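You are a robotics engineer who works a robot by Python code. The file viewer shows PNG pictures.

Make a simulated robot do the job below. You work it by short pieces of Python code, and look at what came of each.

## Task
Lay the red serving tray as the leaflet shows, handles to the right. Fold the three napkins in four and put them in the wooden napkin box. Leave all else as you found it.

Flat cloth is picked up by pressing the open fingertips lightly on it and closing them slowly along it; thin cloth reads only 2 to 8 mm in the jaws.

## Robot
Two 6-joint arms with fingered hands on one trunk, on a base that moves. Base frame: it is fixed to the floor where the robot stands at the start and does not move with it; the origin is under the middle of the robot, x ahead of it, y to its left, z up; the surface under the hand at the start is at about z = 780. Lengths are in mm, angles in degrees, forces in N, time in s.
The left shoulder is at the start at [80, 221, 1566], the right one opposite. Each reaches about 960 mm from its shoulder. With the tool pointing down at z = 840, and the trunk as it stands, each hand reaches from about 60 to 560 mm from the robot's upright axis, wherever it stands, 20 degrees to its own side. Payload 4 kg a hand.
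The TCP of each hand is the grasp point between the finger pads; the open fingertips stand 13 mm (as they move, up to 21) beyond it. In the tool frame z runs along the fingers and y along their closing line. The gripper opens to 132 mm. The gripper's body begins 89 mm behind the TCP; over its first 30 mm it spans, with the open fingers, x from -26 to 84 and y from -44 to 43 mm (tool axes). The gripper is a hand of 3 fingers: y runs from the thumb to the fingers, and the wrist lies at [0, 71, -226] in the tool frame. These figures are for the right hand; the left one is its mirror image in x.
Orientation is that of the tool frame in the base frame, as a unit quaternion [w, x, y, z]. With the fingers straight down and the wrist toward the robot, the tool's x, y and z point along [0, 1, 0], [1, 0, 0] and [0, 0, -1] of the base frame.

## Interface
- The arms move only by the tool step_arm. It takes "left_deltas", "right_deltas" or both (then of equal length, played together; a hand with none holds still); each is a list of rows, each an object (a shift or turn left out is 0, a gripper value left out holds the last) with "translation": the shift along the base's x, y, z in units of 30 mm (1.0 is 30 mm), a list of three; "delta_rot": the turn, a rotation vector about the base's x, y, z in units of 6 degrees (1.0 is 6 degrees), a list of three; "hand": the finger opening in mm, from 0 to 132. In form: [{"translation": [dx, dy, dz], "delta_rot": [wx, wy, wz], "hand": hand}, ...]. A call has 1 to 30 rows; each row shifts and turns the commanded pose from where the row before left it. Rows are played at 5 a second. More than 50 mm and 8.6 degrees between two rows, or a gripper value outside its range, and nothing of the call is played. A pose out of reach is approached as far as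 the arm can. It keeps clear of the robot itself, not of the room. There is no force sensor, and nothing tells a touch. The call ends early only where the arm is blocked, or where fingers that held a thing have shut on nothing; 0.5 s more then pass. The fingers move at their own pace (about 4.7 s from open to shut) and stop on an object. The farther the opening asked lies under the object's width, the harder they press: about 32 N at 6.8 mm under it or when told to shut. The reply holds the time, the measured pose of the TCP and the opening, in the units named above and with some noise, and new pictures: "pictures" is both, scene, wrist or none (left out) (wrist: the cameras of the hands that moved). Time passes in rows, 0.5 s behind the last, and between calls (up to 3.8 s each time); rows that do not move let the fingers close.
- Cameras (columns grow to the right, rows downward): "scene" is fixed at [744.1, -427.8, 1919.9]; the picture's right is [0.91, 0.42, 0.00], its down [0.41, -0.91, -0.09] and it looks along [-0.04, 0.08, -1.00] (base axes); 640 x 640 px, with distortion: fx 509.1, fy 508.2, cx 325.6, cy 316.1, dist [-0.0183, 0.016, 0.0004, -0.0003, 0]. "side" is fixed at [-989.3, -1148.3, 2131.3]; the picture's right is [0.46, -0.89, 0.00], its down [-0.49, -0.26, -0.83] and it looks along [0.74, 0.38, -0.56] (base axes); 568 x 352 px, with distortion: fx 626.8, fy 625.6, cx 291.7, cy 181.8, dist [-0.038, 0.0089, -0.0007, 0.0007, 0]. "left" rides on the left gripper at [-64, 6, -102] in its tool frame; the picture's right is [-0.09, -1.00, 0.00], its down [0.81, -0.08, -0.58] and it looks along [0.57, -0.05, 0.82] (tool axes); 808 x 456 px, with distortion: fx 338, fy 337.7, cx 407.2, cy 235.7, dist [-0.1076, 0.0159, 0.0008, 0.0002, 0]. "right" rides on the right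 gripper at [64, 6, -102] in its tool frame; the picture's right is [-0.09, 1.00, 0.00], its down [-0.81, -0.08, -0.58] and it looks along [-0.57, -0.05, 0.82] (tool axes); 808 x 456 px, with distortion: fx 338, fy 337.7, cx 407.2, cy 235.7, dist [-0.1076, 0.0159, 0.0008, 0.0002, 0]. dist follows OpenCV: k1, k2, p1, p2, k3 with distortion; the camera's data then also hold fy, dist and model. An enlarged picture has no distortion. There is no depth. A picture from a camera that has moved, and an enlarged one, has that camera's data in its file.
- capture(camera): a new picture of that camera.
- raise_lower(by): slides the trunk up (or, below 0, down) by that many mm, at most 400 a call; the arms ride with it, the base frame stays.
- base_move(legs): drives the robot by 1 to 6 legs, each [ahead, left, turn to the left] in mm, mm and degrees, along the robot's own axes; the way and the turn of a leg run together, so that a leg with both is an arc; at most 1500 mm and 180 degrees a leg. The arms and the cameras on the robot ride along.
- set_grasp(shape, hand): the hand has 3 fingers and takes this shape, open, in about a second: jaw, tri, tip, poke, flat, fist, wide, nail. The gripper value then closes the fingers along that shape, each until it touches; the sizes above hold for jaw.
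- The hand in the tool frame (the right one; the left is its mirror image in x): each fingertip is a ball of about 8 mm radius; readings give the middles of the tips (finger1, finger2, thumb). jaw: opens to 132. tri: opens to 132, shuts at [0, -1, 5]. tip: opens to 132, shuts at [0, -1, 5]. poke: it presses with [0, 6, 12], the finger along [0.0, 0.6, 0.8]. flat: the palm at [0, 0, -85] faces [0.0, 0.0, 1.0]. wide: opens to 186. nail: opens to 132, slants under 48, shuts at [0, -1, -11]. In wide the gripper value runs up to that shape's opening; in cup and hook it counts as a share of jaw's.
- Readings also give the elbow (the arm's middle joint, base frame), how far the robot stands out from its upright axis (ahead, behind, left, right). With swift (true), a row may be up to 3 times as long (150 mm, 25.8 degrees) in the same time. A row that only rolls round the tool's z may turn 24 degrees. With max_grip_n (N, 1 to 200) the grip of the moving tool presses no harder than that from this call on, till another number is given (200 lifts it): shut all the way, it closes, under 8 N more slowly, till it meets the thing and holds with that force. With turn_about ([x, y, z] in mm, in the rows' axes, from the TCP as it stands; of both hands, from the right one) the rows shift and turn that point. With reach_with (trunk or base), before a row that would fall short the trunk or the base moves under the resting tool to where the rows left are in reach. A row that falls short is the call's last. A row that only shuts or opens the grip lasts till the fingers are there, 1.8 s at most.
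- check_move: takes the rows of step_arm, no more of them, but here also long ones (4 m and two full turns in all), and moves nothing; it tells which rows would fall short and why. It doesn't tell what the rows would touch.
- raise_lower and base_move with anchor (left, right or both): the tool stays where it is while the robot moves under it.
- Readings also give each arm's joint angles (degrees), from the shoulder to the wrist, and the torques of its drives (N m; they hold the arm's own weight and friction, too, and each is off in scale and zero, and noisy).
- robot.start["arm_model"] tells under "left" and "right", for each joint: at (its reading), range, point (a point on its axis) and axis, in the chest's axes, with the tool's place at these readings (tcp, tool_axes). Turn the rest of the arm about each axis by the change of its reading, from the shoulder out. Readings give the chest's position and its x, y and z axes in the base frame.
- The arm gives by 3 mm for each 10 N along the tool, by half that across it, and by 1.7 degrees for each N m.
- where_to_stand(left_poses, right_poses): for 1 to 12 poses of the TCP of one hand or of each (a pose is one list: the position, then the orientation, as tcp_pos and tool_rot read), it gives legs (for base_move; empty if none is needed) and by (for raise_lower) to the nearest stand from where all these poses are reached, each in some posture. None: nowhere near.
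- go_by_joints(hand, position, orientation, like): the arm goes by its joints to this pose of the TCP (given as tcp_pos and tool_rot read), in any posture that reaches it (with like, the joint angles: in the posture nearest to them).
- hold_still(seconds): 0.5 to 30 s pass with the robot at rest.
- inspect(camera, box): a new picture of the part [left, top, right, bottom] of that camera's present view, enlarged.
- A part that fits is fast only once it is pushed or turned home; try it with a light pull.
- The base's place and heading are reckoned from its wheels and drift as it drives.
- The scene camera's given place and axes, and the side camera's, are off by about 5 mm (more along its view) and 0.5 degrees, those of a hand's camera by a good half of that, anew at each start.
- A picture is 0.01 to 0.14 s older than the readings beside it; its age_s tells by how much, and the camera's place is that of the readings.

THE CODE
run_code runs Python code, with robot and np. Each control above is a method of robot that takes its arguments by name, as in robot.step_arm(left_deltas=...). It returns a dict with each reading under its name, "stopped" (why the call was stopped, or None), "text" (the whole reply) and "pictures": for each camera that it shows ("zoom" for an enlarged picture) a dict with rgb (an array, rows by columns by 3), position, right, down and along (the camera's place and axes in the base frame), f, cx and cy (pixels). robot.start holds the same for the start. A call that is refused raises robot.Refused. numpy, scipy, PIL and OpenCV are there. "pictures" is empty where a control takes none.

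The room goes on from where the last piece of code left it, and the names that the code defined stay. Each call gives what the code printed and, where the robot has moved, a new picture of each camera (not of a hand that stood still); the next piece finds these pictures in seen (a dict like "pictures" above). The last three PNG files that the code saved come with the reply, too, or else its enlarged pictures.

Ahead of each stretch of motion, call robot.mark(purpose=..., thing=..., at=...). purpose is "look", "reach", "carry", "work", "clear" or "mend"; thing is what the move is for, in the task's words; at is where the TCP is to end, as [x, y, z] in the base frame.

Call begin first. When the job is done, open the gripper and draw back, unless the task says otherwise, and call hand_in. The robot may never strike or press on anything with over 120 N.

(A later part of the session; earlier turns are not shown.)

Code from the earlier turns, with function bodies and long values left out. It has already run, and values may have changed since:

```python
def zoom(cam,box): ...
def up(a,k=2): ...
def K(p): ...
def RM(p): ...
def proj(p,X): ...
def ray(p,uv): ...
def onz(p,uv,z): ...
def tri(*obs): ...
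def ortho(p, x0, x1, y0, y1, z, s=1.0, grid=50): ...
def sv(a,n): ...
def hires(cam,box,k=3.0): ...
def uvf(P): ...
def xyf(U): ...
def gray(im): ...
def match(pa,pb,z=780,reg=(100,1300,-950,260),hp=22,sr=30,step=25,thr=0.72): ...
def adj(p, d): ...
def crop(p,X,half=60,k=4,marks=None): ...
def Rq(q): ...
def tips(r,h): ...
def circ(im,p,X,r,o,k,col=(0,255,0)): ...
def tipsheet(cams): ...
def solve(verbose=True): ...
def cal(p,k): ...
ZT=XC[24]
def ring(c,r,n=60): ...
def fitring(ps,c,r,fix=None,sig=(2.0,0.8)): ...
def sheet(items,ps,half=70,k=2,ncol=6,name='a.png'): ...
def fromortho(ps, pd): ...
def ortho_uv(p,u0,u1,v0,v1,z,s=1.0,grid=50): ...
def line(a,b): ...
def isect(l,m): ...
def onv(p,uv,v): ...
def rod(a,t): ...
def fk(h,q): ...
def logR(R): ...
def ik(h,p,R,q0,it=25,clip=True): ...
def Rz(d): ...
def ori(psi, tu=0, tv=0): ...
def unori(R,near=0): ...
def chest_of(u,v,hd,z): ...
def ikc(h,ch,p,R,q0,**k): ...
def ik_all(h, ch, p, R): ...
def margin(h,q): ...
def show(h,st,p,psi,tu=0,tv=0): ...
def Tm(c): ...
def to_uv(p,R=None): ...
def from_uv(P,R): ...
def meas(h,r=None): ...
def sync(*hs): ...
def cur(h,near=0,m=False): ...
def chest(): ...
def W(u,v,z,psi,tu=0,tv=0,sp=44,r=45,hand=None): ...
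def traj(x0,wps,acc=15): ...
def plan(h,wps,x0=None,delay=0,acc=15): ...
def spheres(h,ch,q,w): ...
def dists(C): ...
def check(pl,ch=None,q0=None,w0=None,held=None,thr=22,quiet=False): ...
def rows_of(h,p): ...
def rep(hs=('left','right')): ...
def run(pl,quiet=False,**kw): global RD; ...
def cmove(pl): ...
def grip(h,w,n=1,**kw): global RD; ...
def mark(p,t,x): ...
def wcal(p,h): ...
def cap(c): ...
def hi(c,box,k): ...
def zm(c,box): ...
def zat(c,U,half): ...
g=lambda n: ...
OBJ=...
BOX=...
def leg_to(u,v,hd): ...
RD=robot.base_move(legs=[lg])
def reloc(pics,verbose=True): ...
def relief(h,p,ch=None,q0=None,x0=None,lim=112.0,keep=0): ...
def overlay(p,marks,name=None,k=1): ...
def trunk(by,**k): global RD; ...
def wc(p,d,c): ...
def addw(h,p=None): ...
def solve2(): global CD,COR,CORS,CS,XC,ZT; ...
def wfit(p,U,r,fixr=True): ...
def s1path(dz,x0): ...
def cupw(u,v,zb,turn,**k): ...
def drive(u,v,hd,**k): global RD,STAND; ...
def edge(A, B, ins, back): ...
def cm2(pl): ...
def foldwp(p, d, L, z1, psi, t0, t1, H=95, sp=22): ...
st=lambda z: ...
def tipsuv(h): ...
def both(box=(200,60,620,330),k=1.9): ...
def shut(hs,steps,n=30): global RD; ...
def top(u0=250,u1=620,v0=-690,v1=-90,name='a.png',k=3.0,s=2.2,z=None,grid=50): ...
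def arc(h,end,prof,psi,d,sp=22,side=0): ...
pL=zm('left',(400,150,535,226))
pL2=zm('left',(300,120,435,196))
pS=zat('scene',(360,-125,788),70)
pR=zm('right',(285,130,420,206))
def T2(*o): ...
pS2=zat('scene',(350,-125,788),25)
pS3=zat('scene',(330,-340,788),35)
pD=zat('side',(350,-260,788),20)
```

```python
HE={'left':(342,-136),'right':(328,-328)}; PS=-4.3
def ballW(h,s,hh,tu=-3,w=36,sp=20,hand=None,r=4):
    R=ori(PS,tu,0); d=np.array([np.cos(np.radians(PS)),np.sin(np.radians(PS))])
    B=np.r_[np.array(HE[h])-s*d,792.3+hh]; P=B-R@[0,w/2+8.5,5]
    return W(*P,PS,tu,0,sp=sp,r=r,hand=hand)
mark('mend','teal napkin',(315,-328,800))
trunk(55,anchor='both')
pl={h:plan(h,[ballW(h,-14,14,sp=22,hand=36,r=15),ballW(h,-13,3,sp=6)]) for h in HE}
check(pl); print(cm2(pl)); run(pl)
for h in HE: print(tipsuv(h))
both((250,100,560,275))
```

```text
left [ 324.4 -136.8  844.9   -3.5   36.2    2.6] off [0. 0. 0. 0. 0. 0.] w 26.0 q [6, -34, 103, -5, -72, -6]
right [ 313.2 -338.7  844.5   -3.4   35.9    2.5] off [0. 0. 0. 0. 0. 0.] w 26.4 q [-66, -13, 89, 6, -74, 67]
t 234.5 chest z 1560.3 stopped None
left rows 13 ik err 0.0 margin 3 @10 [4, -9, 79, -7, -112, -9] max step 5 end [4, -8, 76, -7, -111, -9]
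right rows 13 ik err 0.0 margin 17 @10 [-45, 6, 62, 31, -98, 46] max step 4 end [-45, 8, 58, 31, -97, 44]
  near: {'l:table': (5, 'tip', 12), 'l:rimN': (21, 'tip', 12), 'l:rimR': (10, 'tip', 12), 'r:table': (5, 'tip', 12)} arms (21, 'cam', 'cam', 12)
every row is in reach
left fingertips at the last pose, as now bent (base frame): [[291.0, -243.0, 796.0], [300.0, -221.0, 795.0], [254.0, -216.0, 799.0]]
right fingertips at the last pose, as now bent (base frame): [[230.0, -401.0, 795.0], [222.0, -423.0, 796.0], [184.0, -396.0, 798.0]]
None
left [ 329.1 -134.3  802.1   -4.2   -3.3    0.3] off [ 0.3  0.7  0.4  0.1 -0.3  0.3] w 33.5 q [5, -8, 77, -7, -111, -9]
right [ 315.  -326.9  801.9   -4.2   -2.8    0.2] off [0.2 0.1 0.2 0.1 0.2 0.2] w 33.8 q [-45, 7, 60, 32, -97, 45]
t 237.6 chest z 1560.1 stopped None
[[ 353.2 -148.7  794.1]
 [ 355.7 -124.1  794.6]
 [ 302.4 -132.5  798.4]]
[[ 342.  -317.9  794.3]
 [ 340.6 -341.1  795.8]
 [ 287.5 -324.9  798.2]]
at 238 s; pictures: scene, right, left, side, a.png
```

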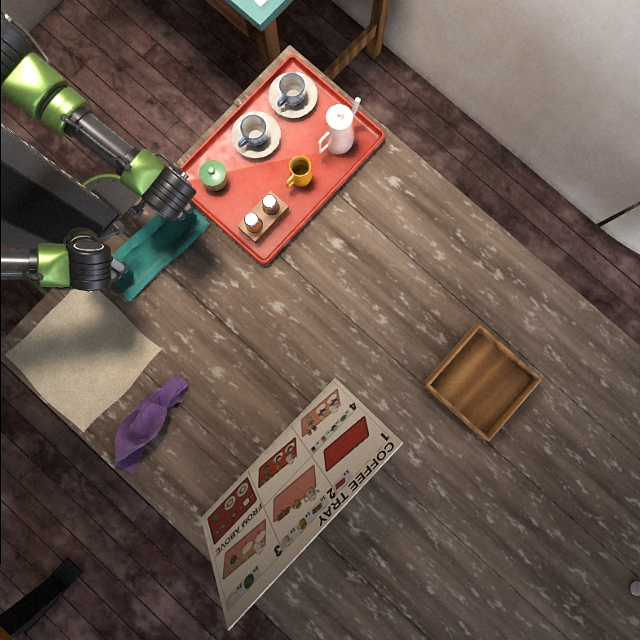

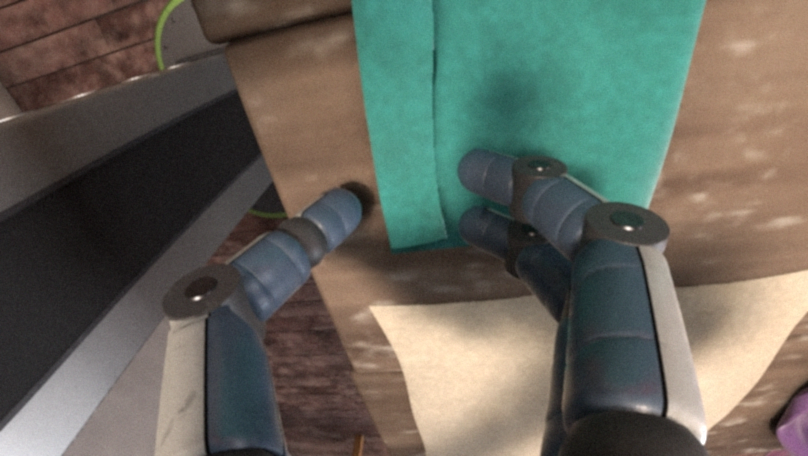

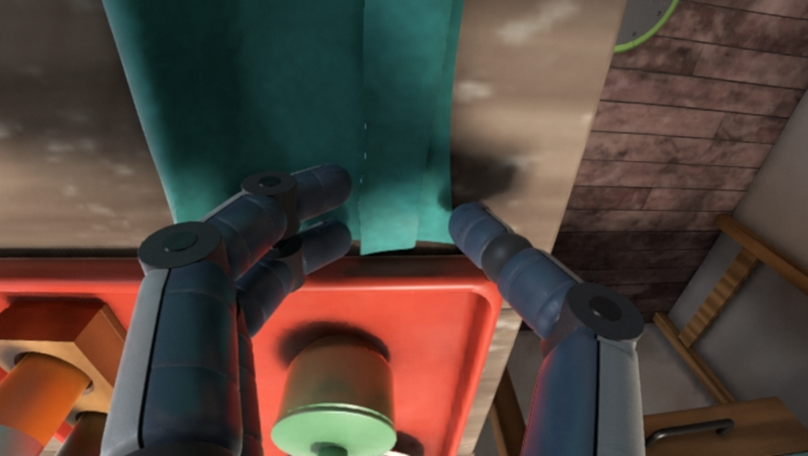

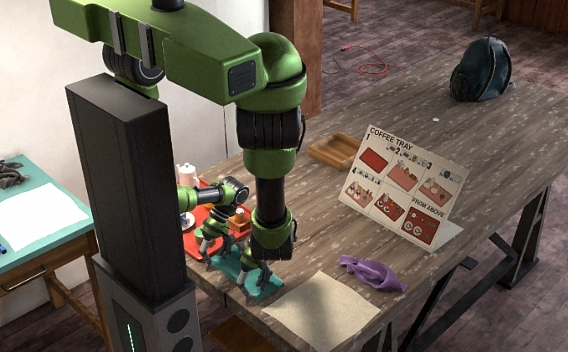

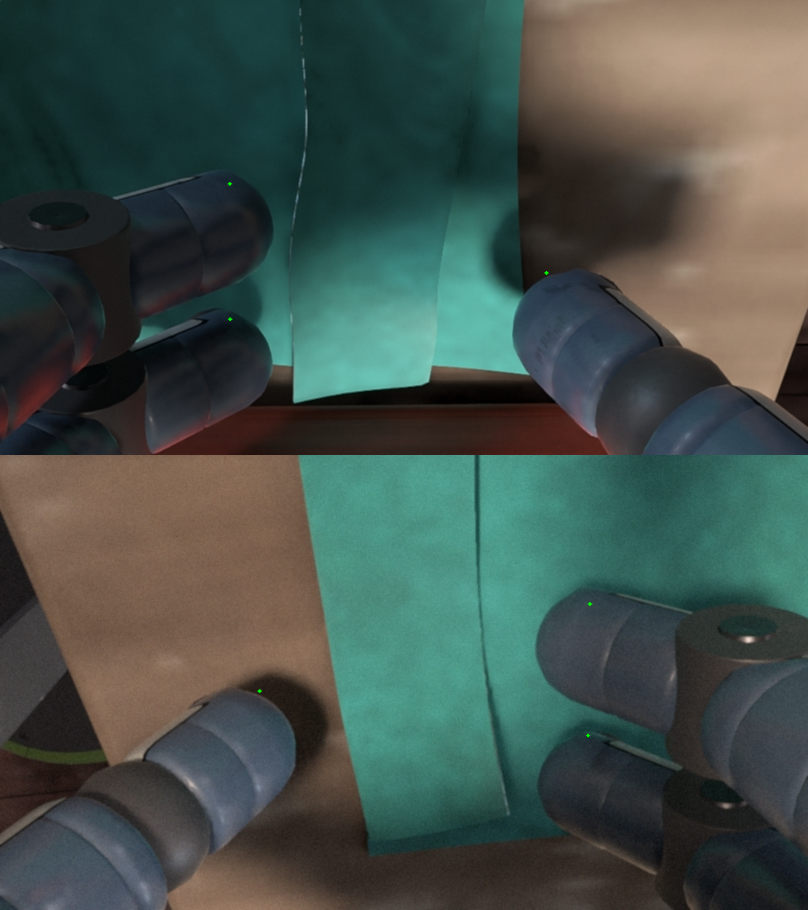

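```python
pl={h:plan(h,[ballW(h,-11,0.2,sp=3,r=1),ballW(h,-2,0.2,sp=3,r=1),ballW(h,1,5,sp=3,r=2),ballW(h,5,11,sp=3)]) for h in HE}
check(pl); run(pl)
for h in HE: print(tipsuv(h))
both((250,50,610,255))
```

```text
left rows 9 ik err 0.0 margin 3 @8 [5, -11, 81, -7, -112, -10] max step 1 end [5, -11, 81, -7, -112, -10]
right rows 9 ik err 0.0 margin 17 @8 [-47, 5, 64, 33, -98, 47] max step 1 end [-47, 5, 64, 33, -98, 47]
  near: {'l:table': (2, 'tip', 1), 'l:rimN': (18, 'tip', 5), 'l:rimR': (9, 'tip', 6), 'r:table': (2, 'tip', 1)} arms (21, 'cam', 'cam', 8)
left [ 310.7 -134.2  809.9   -4.3   -3.3    0.3] off [-0.2 -0.5  0.2 -0.  -0.3  0.3] w 33.5 q [5, -12, 81, -7, -112, -10]
right [ 296.5 -326.   809.6   -4.2   -2.8    0.2] off [-0.4 -0.3 -0.1  0.1  0.2  0.2] w 33.8 q [-47, 4, 65, 33, -97, 48]
t 240.7 chest z 1560.1 stopped None
[[ 334.8 -148.6  801.9]
 [ 337.2 -124.1  802.4]
 [ 284.  -132.4  806.2]]
[[ 323.5 -316.9  802. ]
 [ 322.1 -340.2  803.5]
 [ 269.  -323.9  805.9]]
at 241 s; pictures: scene, right, left, side, a.png
```

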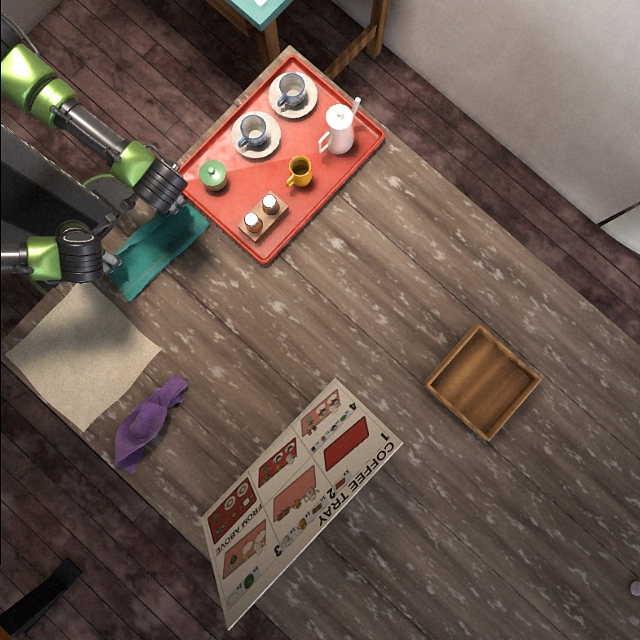

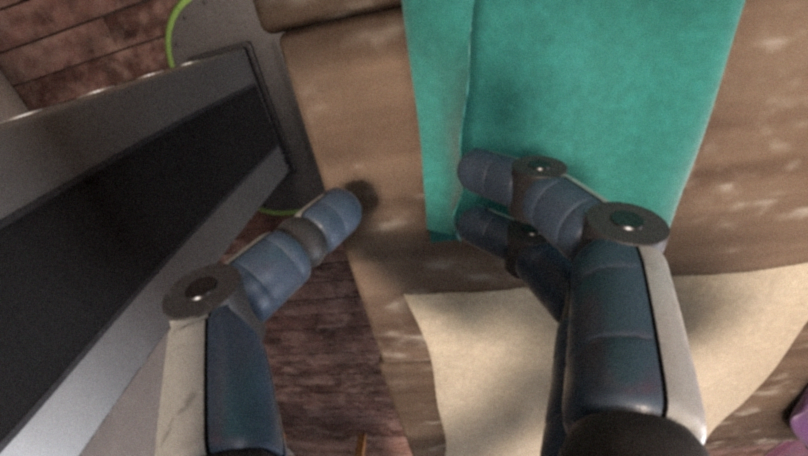

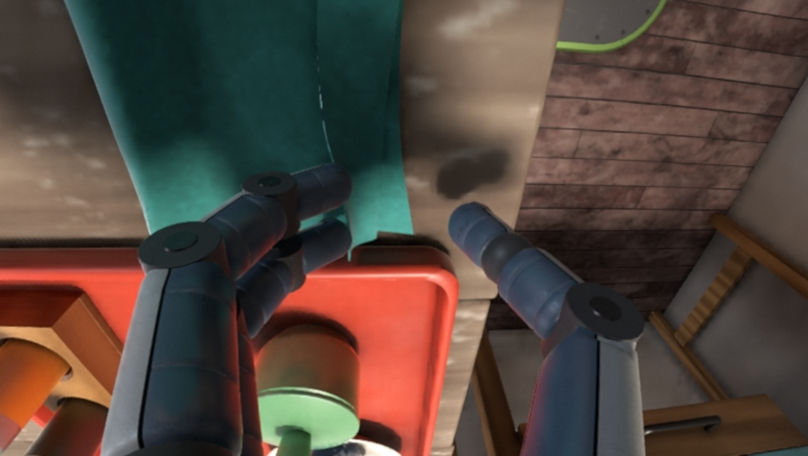

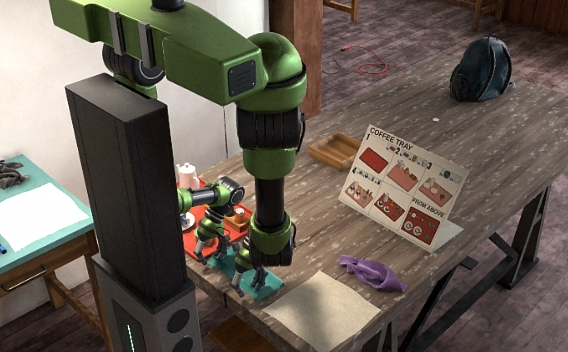

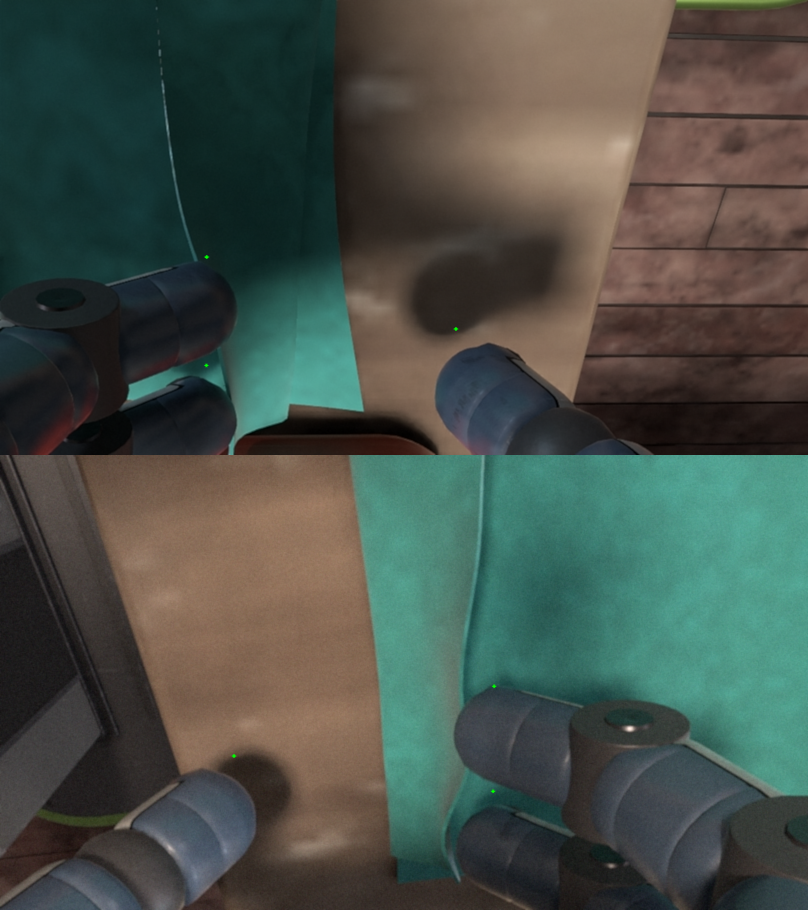

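```python
pl={h:plan(h,[ballW(h,13,16,sp=4,r=3),ballW(h,25,16,sp=5,r=3),ballW(h,38,9,sp=5,r=3),ballW(h,47,4,sp=5)]) for h in HE}
check(pl); run(pl)
for h in HE: print(tipsuv(h))
both((250,30,610,235)); top(name='b.png')
```

```text
left rows 11 ik err 0.0 margin 2 @2 [5, -13, 83, -7, -113, -10] max step 1 end [7, -17, 84, -8, -110, -11]
right rows 11 ik err 0.0 margin 17 @2 [-48, 4, 66, 33, -98, 49] max step 1 end [-52, 1, 67, 35, -94, 51]
  near: {'l:table': (6, 'tip', 10), 'l:rimN': (6, 'tip', 10), 'l:rimR': (6, 'tip', 10), 'r:table': (6, 'tip', 10)} arms (21, 'cam', 'cam', 10)
left [ 268.7 -129.9  803.2   -4.2   -3.3    0.3] off [-0.3  0.6  0.5  0.1 -0.3  0.3] w 33.5 q [7, -17, 84, -8, -110, -11]
right [ 254.4 -322.7  802.9   -4.2   -2.8    0.2] off [-0.6 -0.2  0.2  0.1  0.2  0.2] w 33.8 q [-53, 1, 68, 35, -94, 52]
t 243.6 chest z 1560.1 stopped None
[[ 292.8 -144.3  795.2]
 [ 295.3 -119.8  795.7]
 [ 242.  -128.2  799.5]]
[[ 281.4 -313.7  795.3]
 [ 280.  -336.9  796.8]
 [ 226.9 -320.7  799.2]]
at 244 s; pictures: scene, right, left, side, a.png, b.png
```

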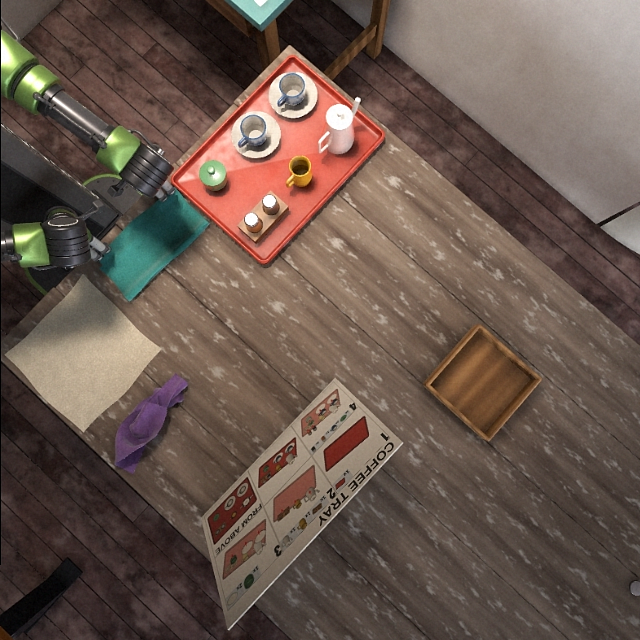

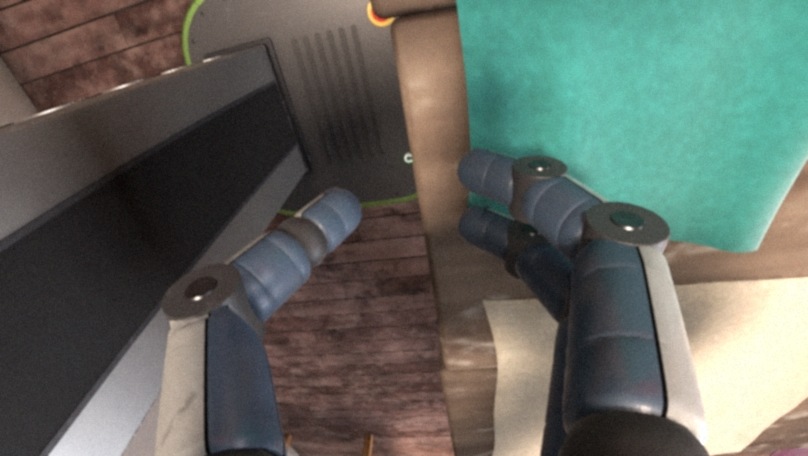

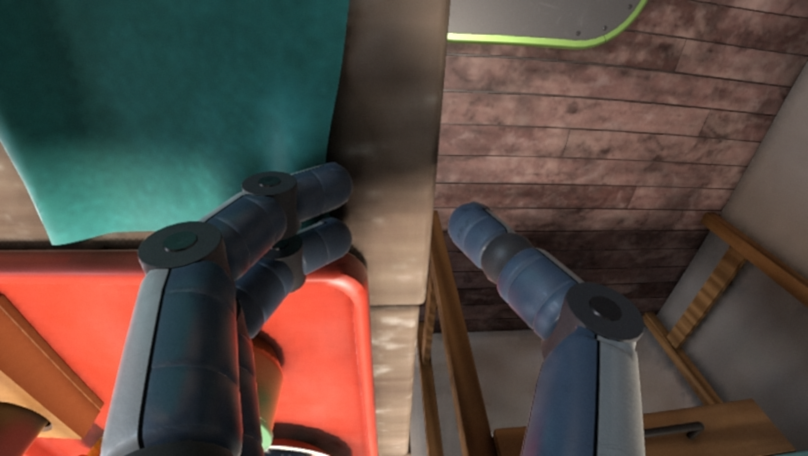

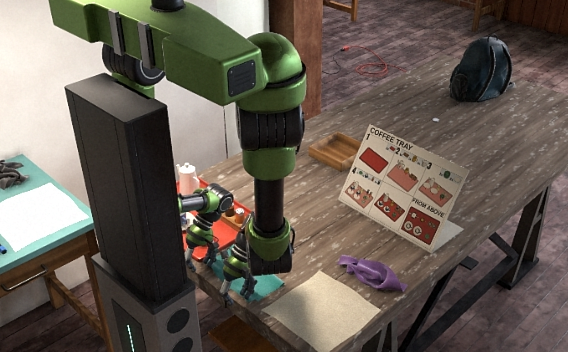

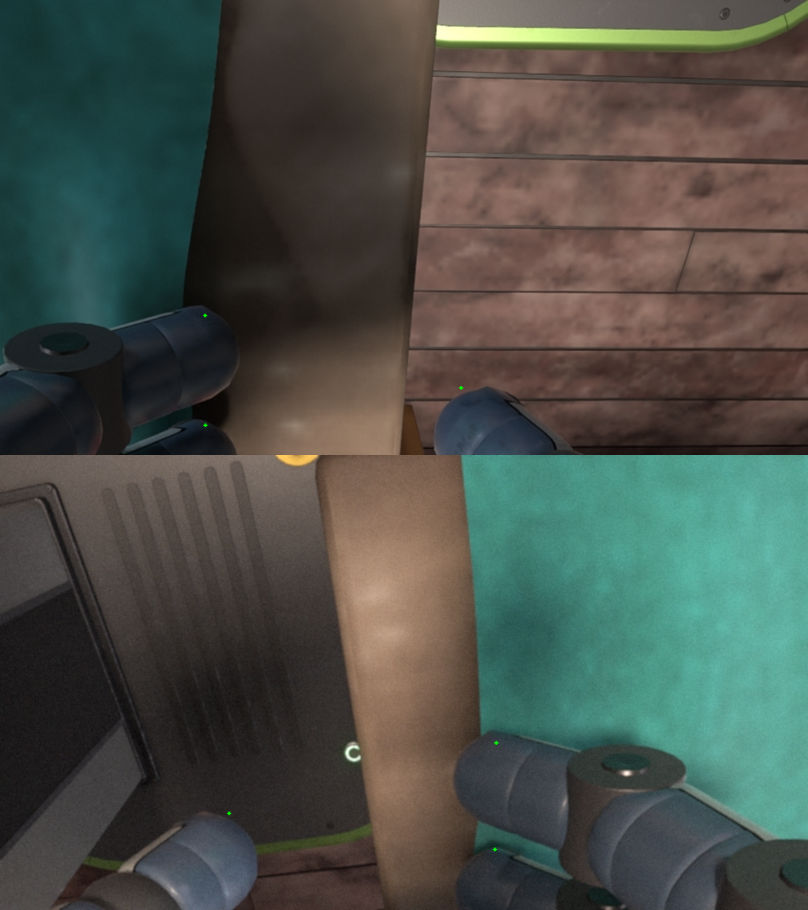

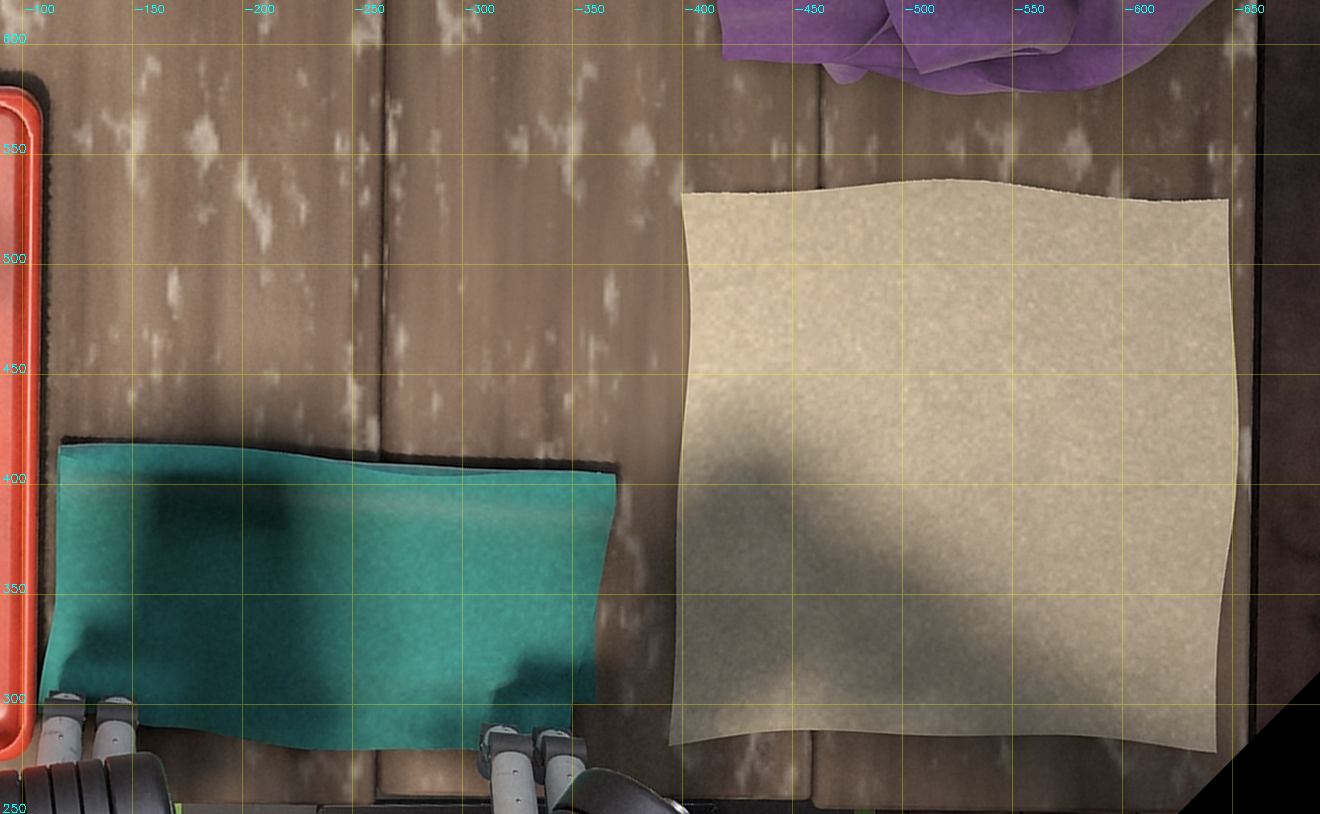

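```python
PB={'left':(406.3,-423.5),'right':(403.6,-627.5)}; PS=-0.8
pl={}
for h in PB:
    x=cur(h,0); b=PB[h]
    pl[h]=plan(h,[W(x[0]+6,x[1]-12,832,-4,3,0,sp=20,r=20),W(b[0]-12,b[1]+20,835,PS,4,0,sp=44,r=30,hand=30),W(*b,806,PS,2.3,0,sp=14)])
check(pl); cm2(pl)
mark('reach','beige napkin',(*PB['right'],792)); run(pl)
for h in PB: print(tipsuv(h))
both((200,30,660,290))
```

```text
left rows 14 ik err 0.0 margin 4 @4 [-14, -16, 90, 6, -111, 11] max step 9 end [-37, 16, 50, 21, -97, 33]
right rows 14 ik err 0.0 margin 3 @9 [-2, -7, 82, 2, -112, 3] max step 9 end [4, -1, 71, -2, -108, -3]
  near: {'l:table': (11, 'tip', 13), 'l:rimN': (9, 'tip', 0), 'l:rimR': (8, 'tip', 0), 'r:table': (11, 'tip', 13)} arms (21, 'cam', 'cam', 1)
every row is in reach
left fingertips at the last pose, as now bent (base frame): [[287.0, -542.0, 801.0], [294.0, -519.0, 801.0], [240.0, -515.0, 800.0]]
right fingertips at the last pose, as now bent (base frame): [[232.0, -714.0, 801.0], [225.0, -737.0, 802.0], [178.0, -710.0, 800.0]]
left [ 406.4 -423.7  805.9   -1.     2.3    0.2] off [ 0.1 -0.2 -0.1 -0.2 -0.   0.2] w 29.8 q [-37, 15, 52, 21, -98, 33]
right [ 403.4 -627.9  805.8   -1.     2.4    0.2] off [-0.2 -0.4 -0.2 -0.2  0.1  0.2] w 30.1 q [4, -2, 72, -2, -108, -3]
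t 247.8 chest z 1560.1 stopped None
[[ 429.5 -435.9  802.1]
 [ 429.3 -411.9  802.1]
 [ 382.4 -422.7  801.3]]
[[ 426.2 -615.8  801.9]
 [ 426.3 -639.9  802.1]
 [ 380.2 -627.3  800.4]]
at 248 s; pictures: scene, right, left, side, a.png
```

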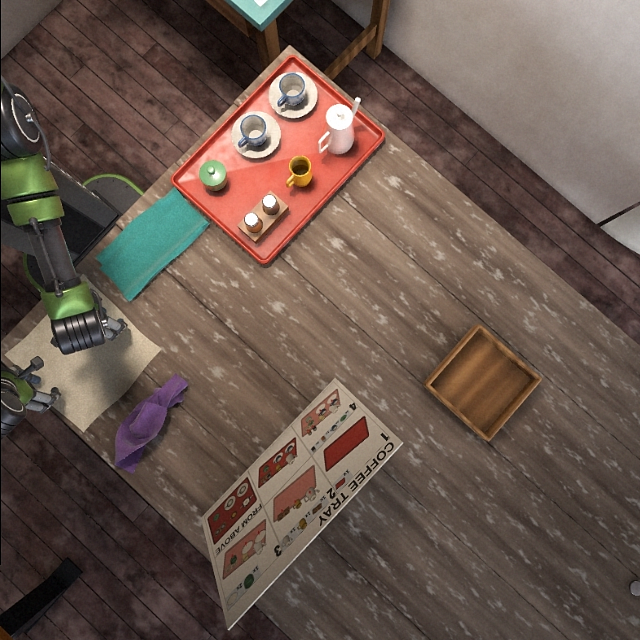

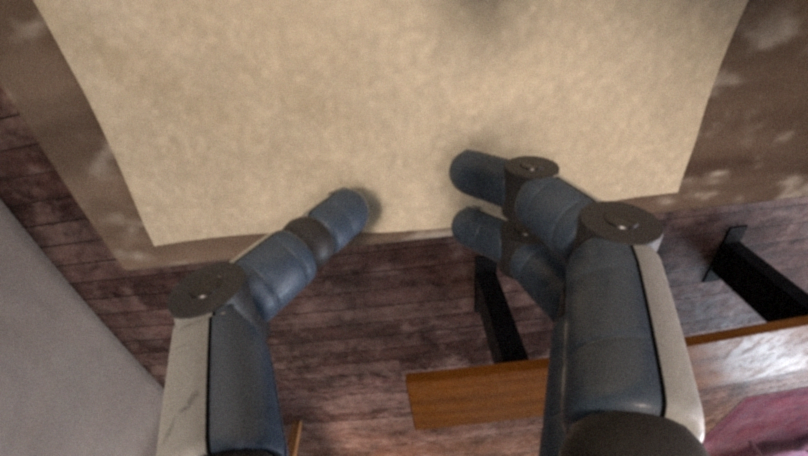

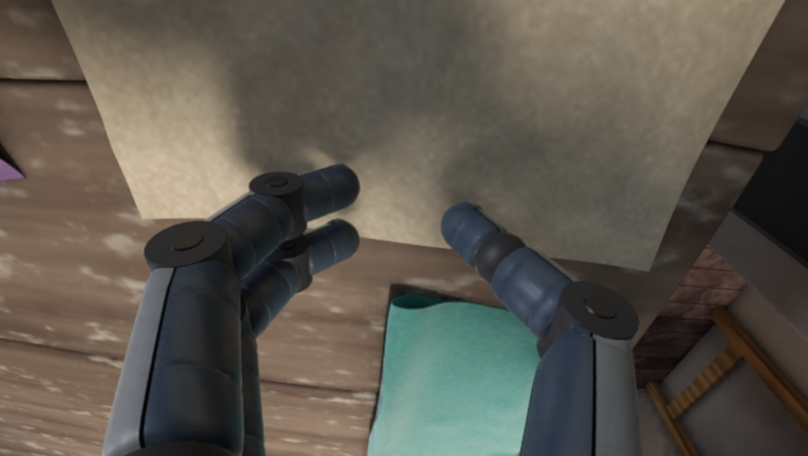

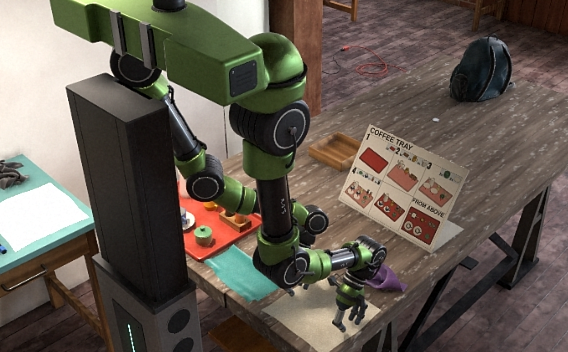

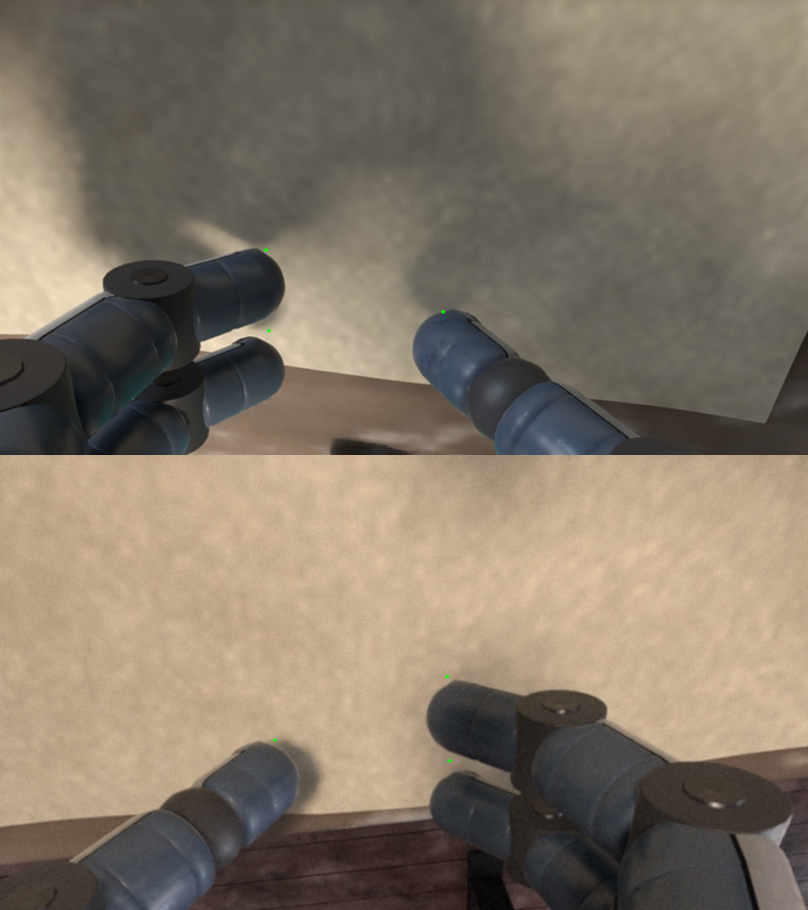

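```python
cl=[uvf(onz(seen['left'],q,ZT+1)) for q in [(141,218),(649,270)]]; cr=[uvf(onz(seen['right'],q,ZT+1)) for q in [(678,191),(155,246)]]
print(np.round(cl,1),np.round(cr,1),np.mean(cl,0),np.mean(cr,0))
ul,ur=np.mean(cl,0)[0],np.mean(cr,0)[0]
assert abs(ul-406.3)<5 and abs(ur-403.6)<5
PB={'left':((406.3+ul)/2,-423.5),'right':((403.6+ur)/2,-627.5)}
pl={h:plan(h,[W(*PB[h],792,PS,1.2,0,sp=6)]) for h in PB}; run(pl)
shut(['left','right'],[24,18,12,0,0])
both((200,30,660,290))
```

```text
[[ 536.1 -397.3  782.8]
 [ 284.8 -392.3  782.8]] [[ 527.6 -643.1  782.8]
 [ 281.7 -639.8  782.8]] [ 410.5 -394.8  782.8] [ 404.6 -641.5  782.8]
left [ 407.7 -423.6  794.6   -0.9    0.6    0.1] off [-0.6 -0.1  2.6 -0.1 -0.6  0.1] w 30.4 q [-37, 18, 44, 22, -95, 31]
right [ 403.6 -628.2  794.3   -1.     1.2    0.2] off [-0.5 -0.7  2.3 -0.2 -0.   0.2] w 30.4 q [4, 0, 67, -2, -107, -3]
t 248.9 chest z 1560.3 stopped None
[(25.4, [[-12.1, 20.8, 6.3], [12.3, 21.6, 6.1], [-0.3, -21.1, 4.0]]), (9.0, [[12.0, 6.8, 2.7], [-12.4, 7.1, 3.3], [0.2, -6.6, 0.8]])] stopped in row 1 (left hand): the held thing left the tool; the commanded pose is now the measured one
left [ 409.7 -424.8  795.    -0.7    0.8   -0. ] off [ 1.3 -1.3  3.   0.1 -0.4 -0. ] w 25.4 q [-37, 18, 44, 22, -95, 31]
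right [ 404.  -627.9  792.    -1.     1.3    0.2] off [-0.1 -0.4  0.  -0.2  0.1  0.2] w 9.0 q [4, 0, 67, -2, -106, -3]
t 250.2 chest z 1560.2 stopped stopped in row 1 (left hand): the held thing left the tool; the commanded pose is now the measured one
at 250 s; pictures: scene, right, left, side, a.png
```

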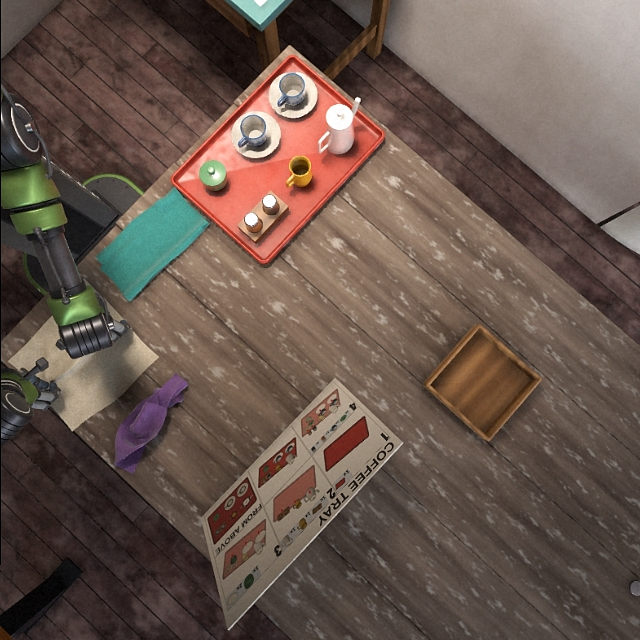

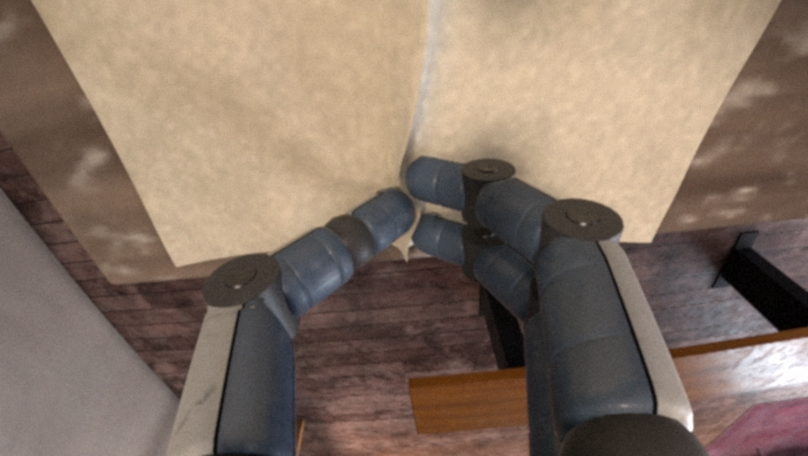

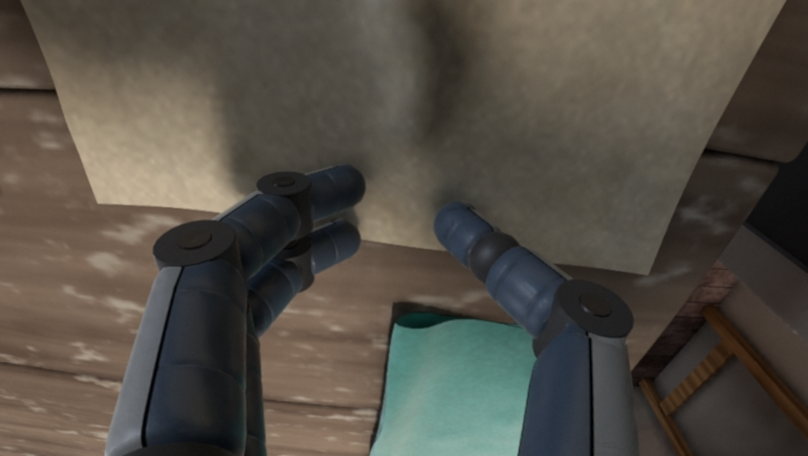

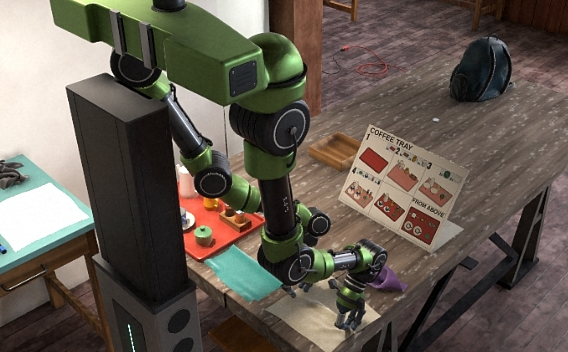

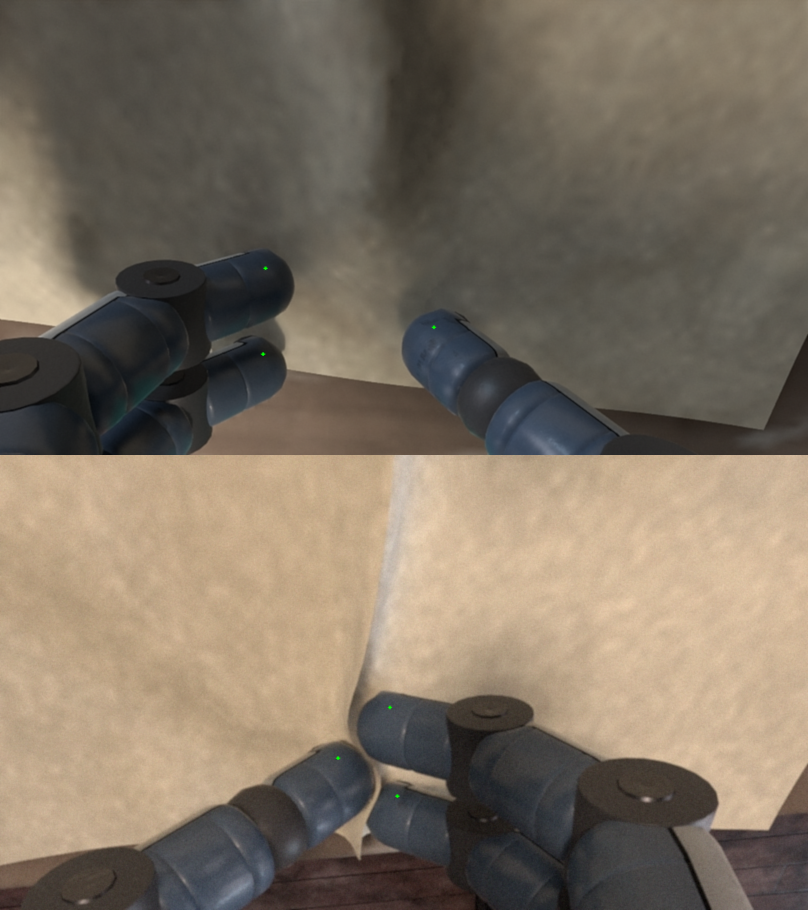

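```python
sync(); print(cur('left',0),cur('right',0))
x=cur('left',0)
run({'left':plan('left',[W(x[0],x[1],792,PS,1.2,0,sp=4)])})
shut(['left'],[18,12,0,0]); print(RD['right_width'],RD['right_fingertips'])
both((200,30,660,290))
```

```text
[ 409.7 -424.8  795.    -0.7    0.8   -0. ] [ 404.  -627.9  792.    -1.     1.3    0.2]
left [ 409.3 -424.9  794.7   -0.9    0.9    0. ] off [-0.4 -0.1  2.7 -0.1 -0.3  0. ] w 25.7 q [-37, 18, 44, 22, -95, 31]
t 251.3 chest z 1560.3 stopped None
[(9.9, [[-11.1, 3.7, 1.0], [12.1, 6.4, 2.3], [0.2, -5.0, -0.4]])] None
left [ 409.1 -424.7  791.1   -0.7    1.4    0.1] off [-0.5  0.  -0.9  0.1  0.2  0.1] w 9.9 q [-37, 18, 44, 21, -94, 31]
t 253.0 chest z 1560.1 stopped None
5.9 [[12.7, 9.2, 4.8], [-12.1, 9.7, 3.5], [-0.3, -9.1, 2.6]]
at 253 s; pictures: scene, left, side, a.png
```

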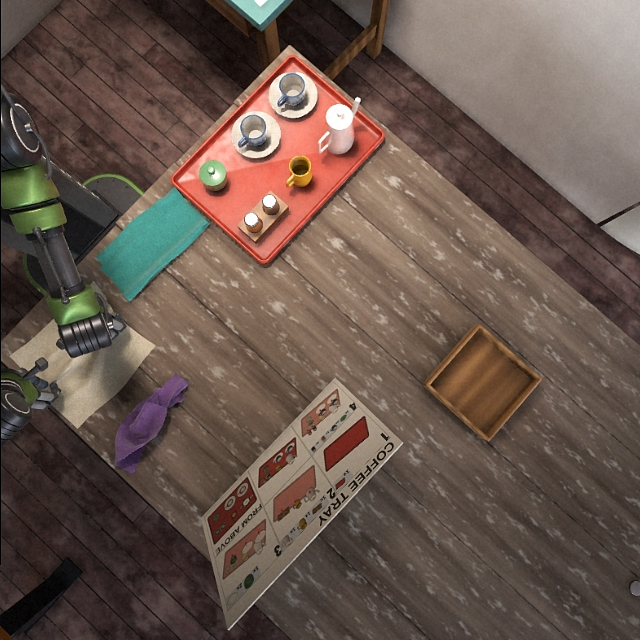

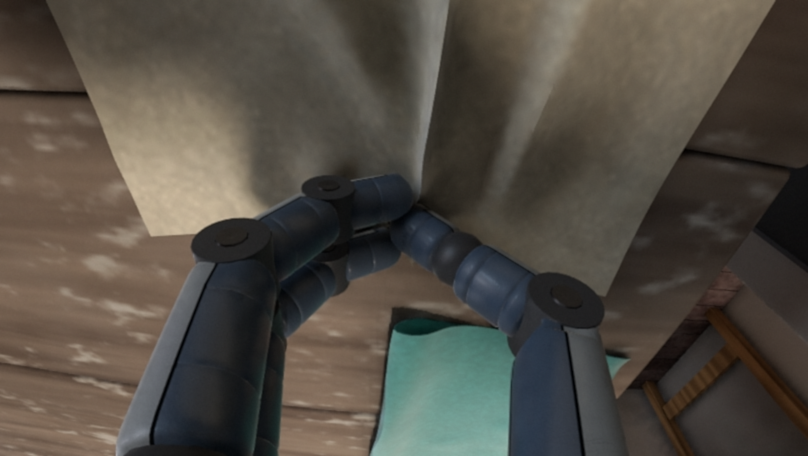

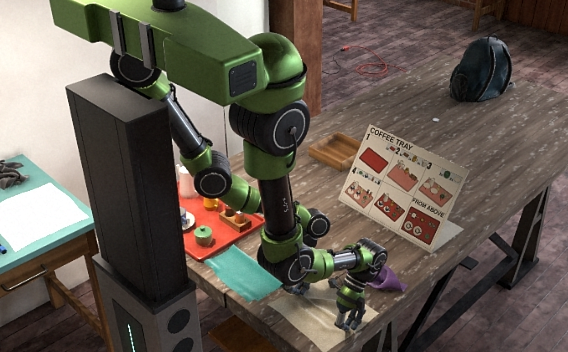

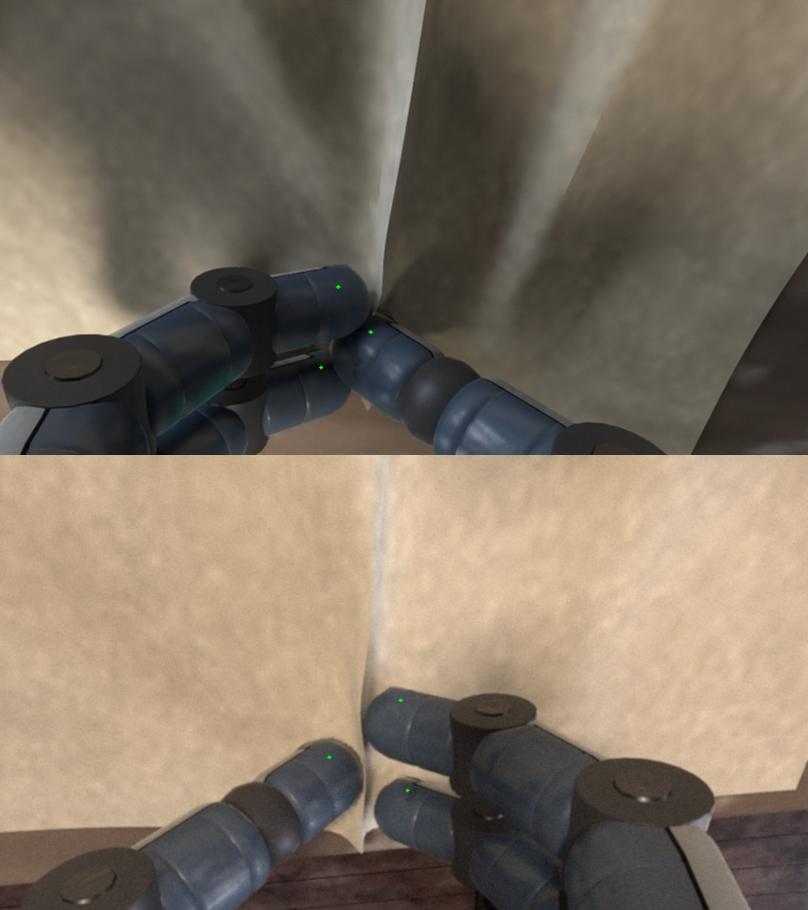

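```python
shut(['right'],[0,0])
mark('work','beige napkin',(345,-627,805))
pl={h:plan(h,[W(cur(h,0)[0]+5,cur(h,0)[1],820,PS,6,0,sp=10)]) for h in PB}; check(pl); run(pl)
print(RD['left_fingertips'],RD['right_fingertips'])
both((200,30,660,290)); top(name='b.png',u1=700,v1=-300)
```

```text
[(4.7, [[11.6, 4.3, 3.1], [-12.1, 6.0, 2.5], [0.2, -5.2, 0.4]])] None
right [ 403.8 -627.2  792.1   -1.     1.4    0.3] off [-0.2  0.8  0.1  0.   0.1  0.1] w 4.7 q [4, 0, 67, -1, -106, -2]
t 253.8 chest z 1560.1 stopped None
left rows 4 ik err 0.0 margin 17 @3 [-38, 13, 58, 20, -98, 35] max step 6 end [-38, 13, 58, 20, -98, 35]
right rows 4 ik err 0.0 margin 7 @3 [4, -4, 77, -2, -108, -3] max step 4 end [4, -4, 77, -2, -108, -3]
  near: {'l:table': (3, 'tip', 0), 'r:table': (3, 'tip', 0)} arms (31, 'cam', 'cam', 1)
left [ 414.  -424.9  817.8   -0.7    6.    -0. ] off [-0.7 -0.1 -2.2  0.1 -0.  -0. ] w 7.8 q [-38, 12, 59, 20, -98, 35]
right [ 408.3 -627.   819.9   -1.     6.     0.1] off [-0.7  0.9 -0.1 -0.2 -0.   0.1] w 4.7 q [4, -4, 78, -1, -108, -3]
t 255.2 chest z 1560.1 stopped None
[[-11.7, 3.7, 1.8], [12.0, 5.5, 2.9], [0.4, -5.3, -0.1]] [[12.3, 3.3, 2.4], [-12.1, 6.0, 2.5], [0.2, -5.2, 0.4]]
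at 256 s; pictures: scene, right, left, side, a.png, b.png
```

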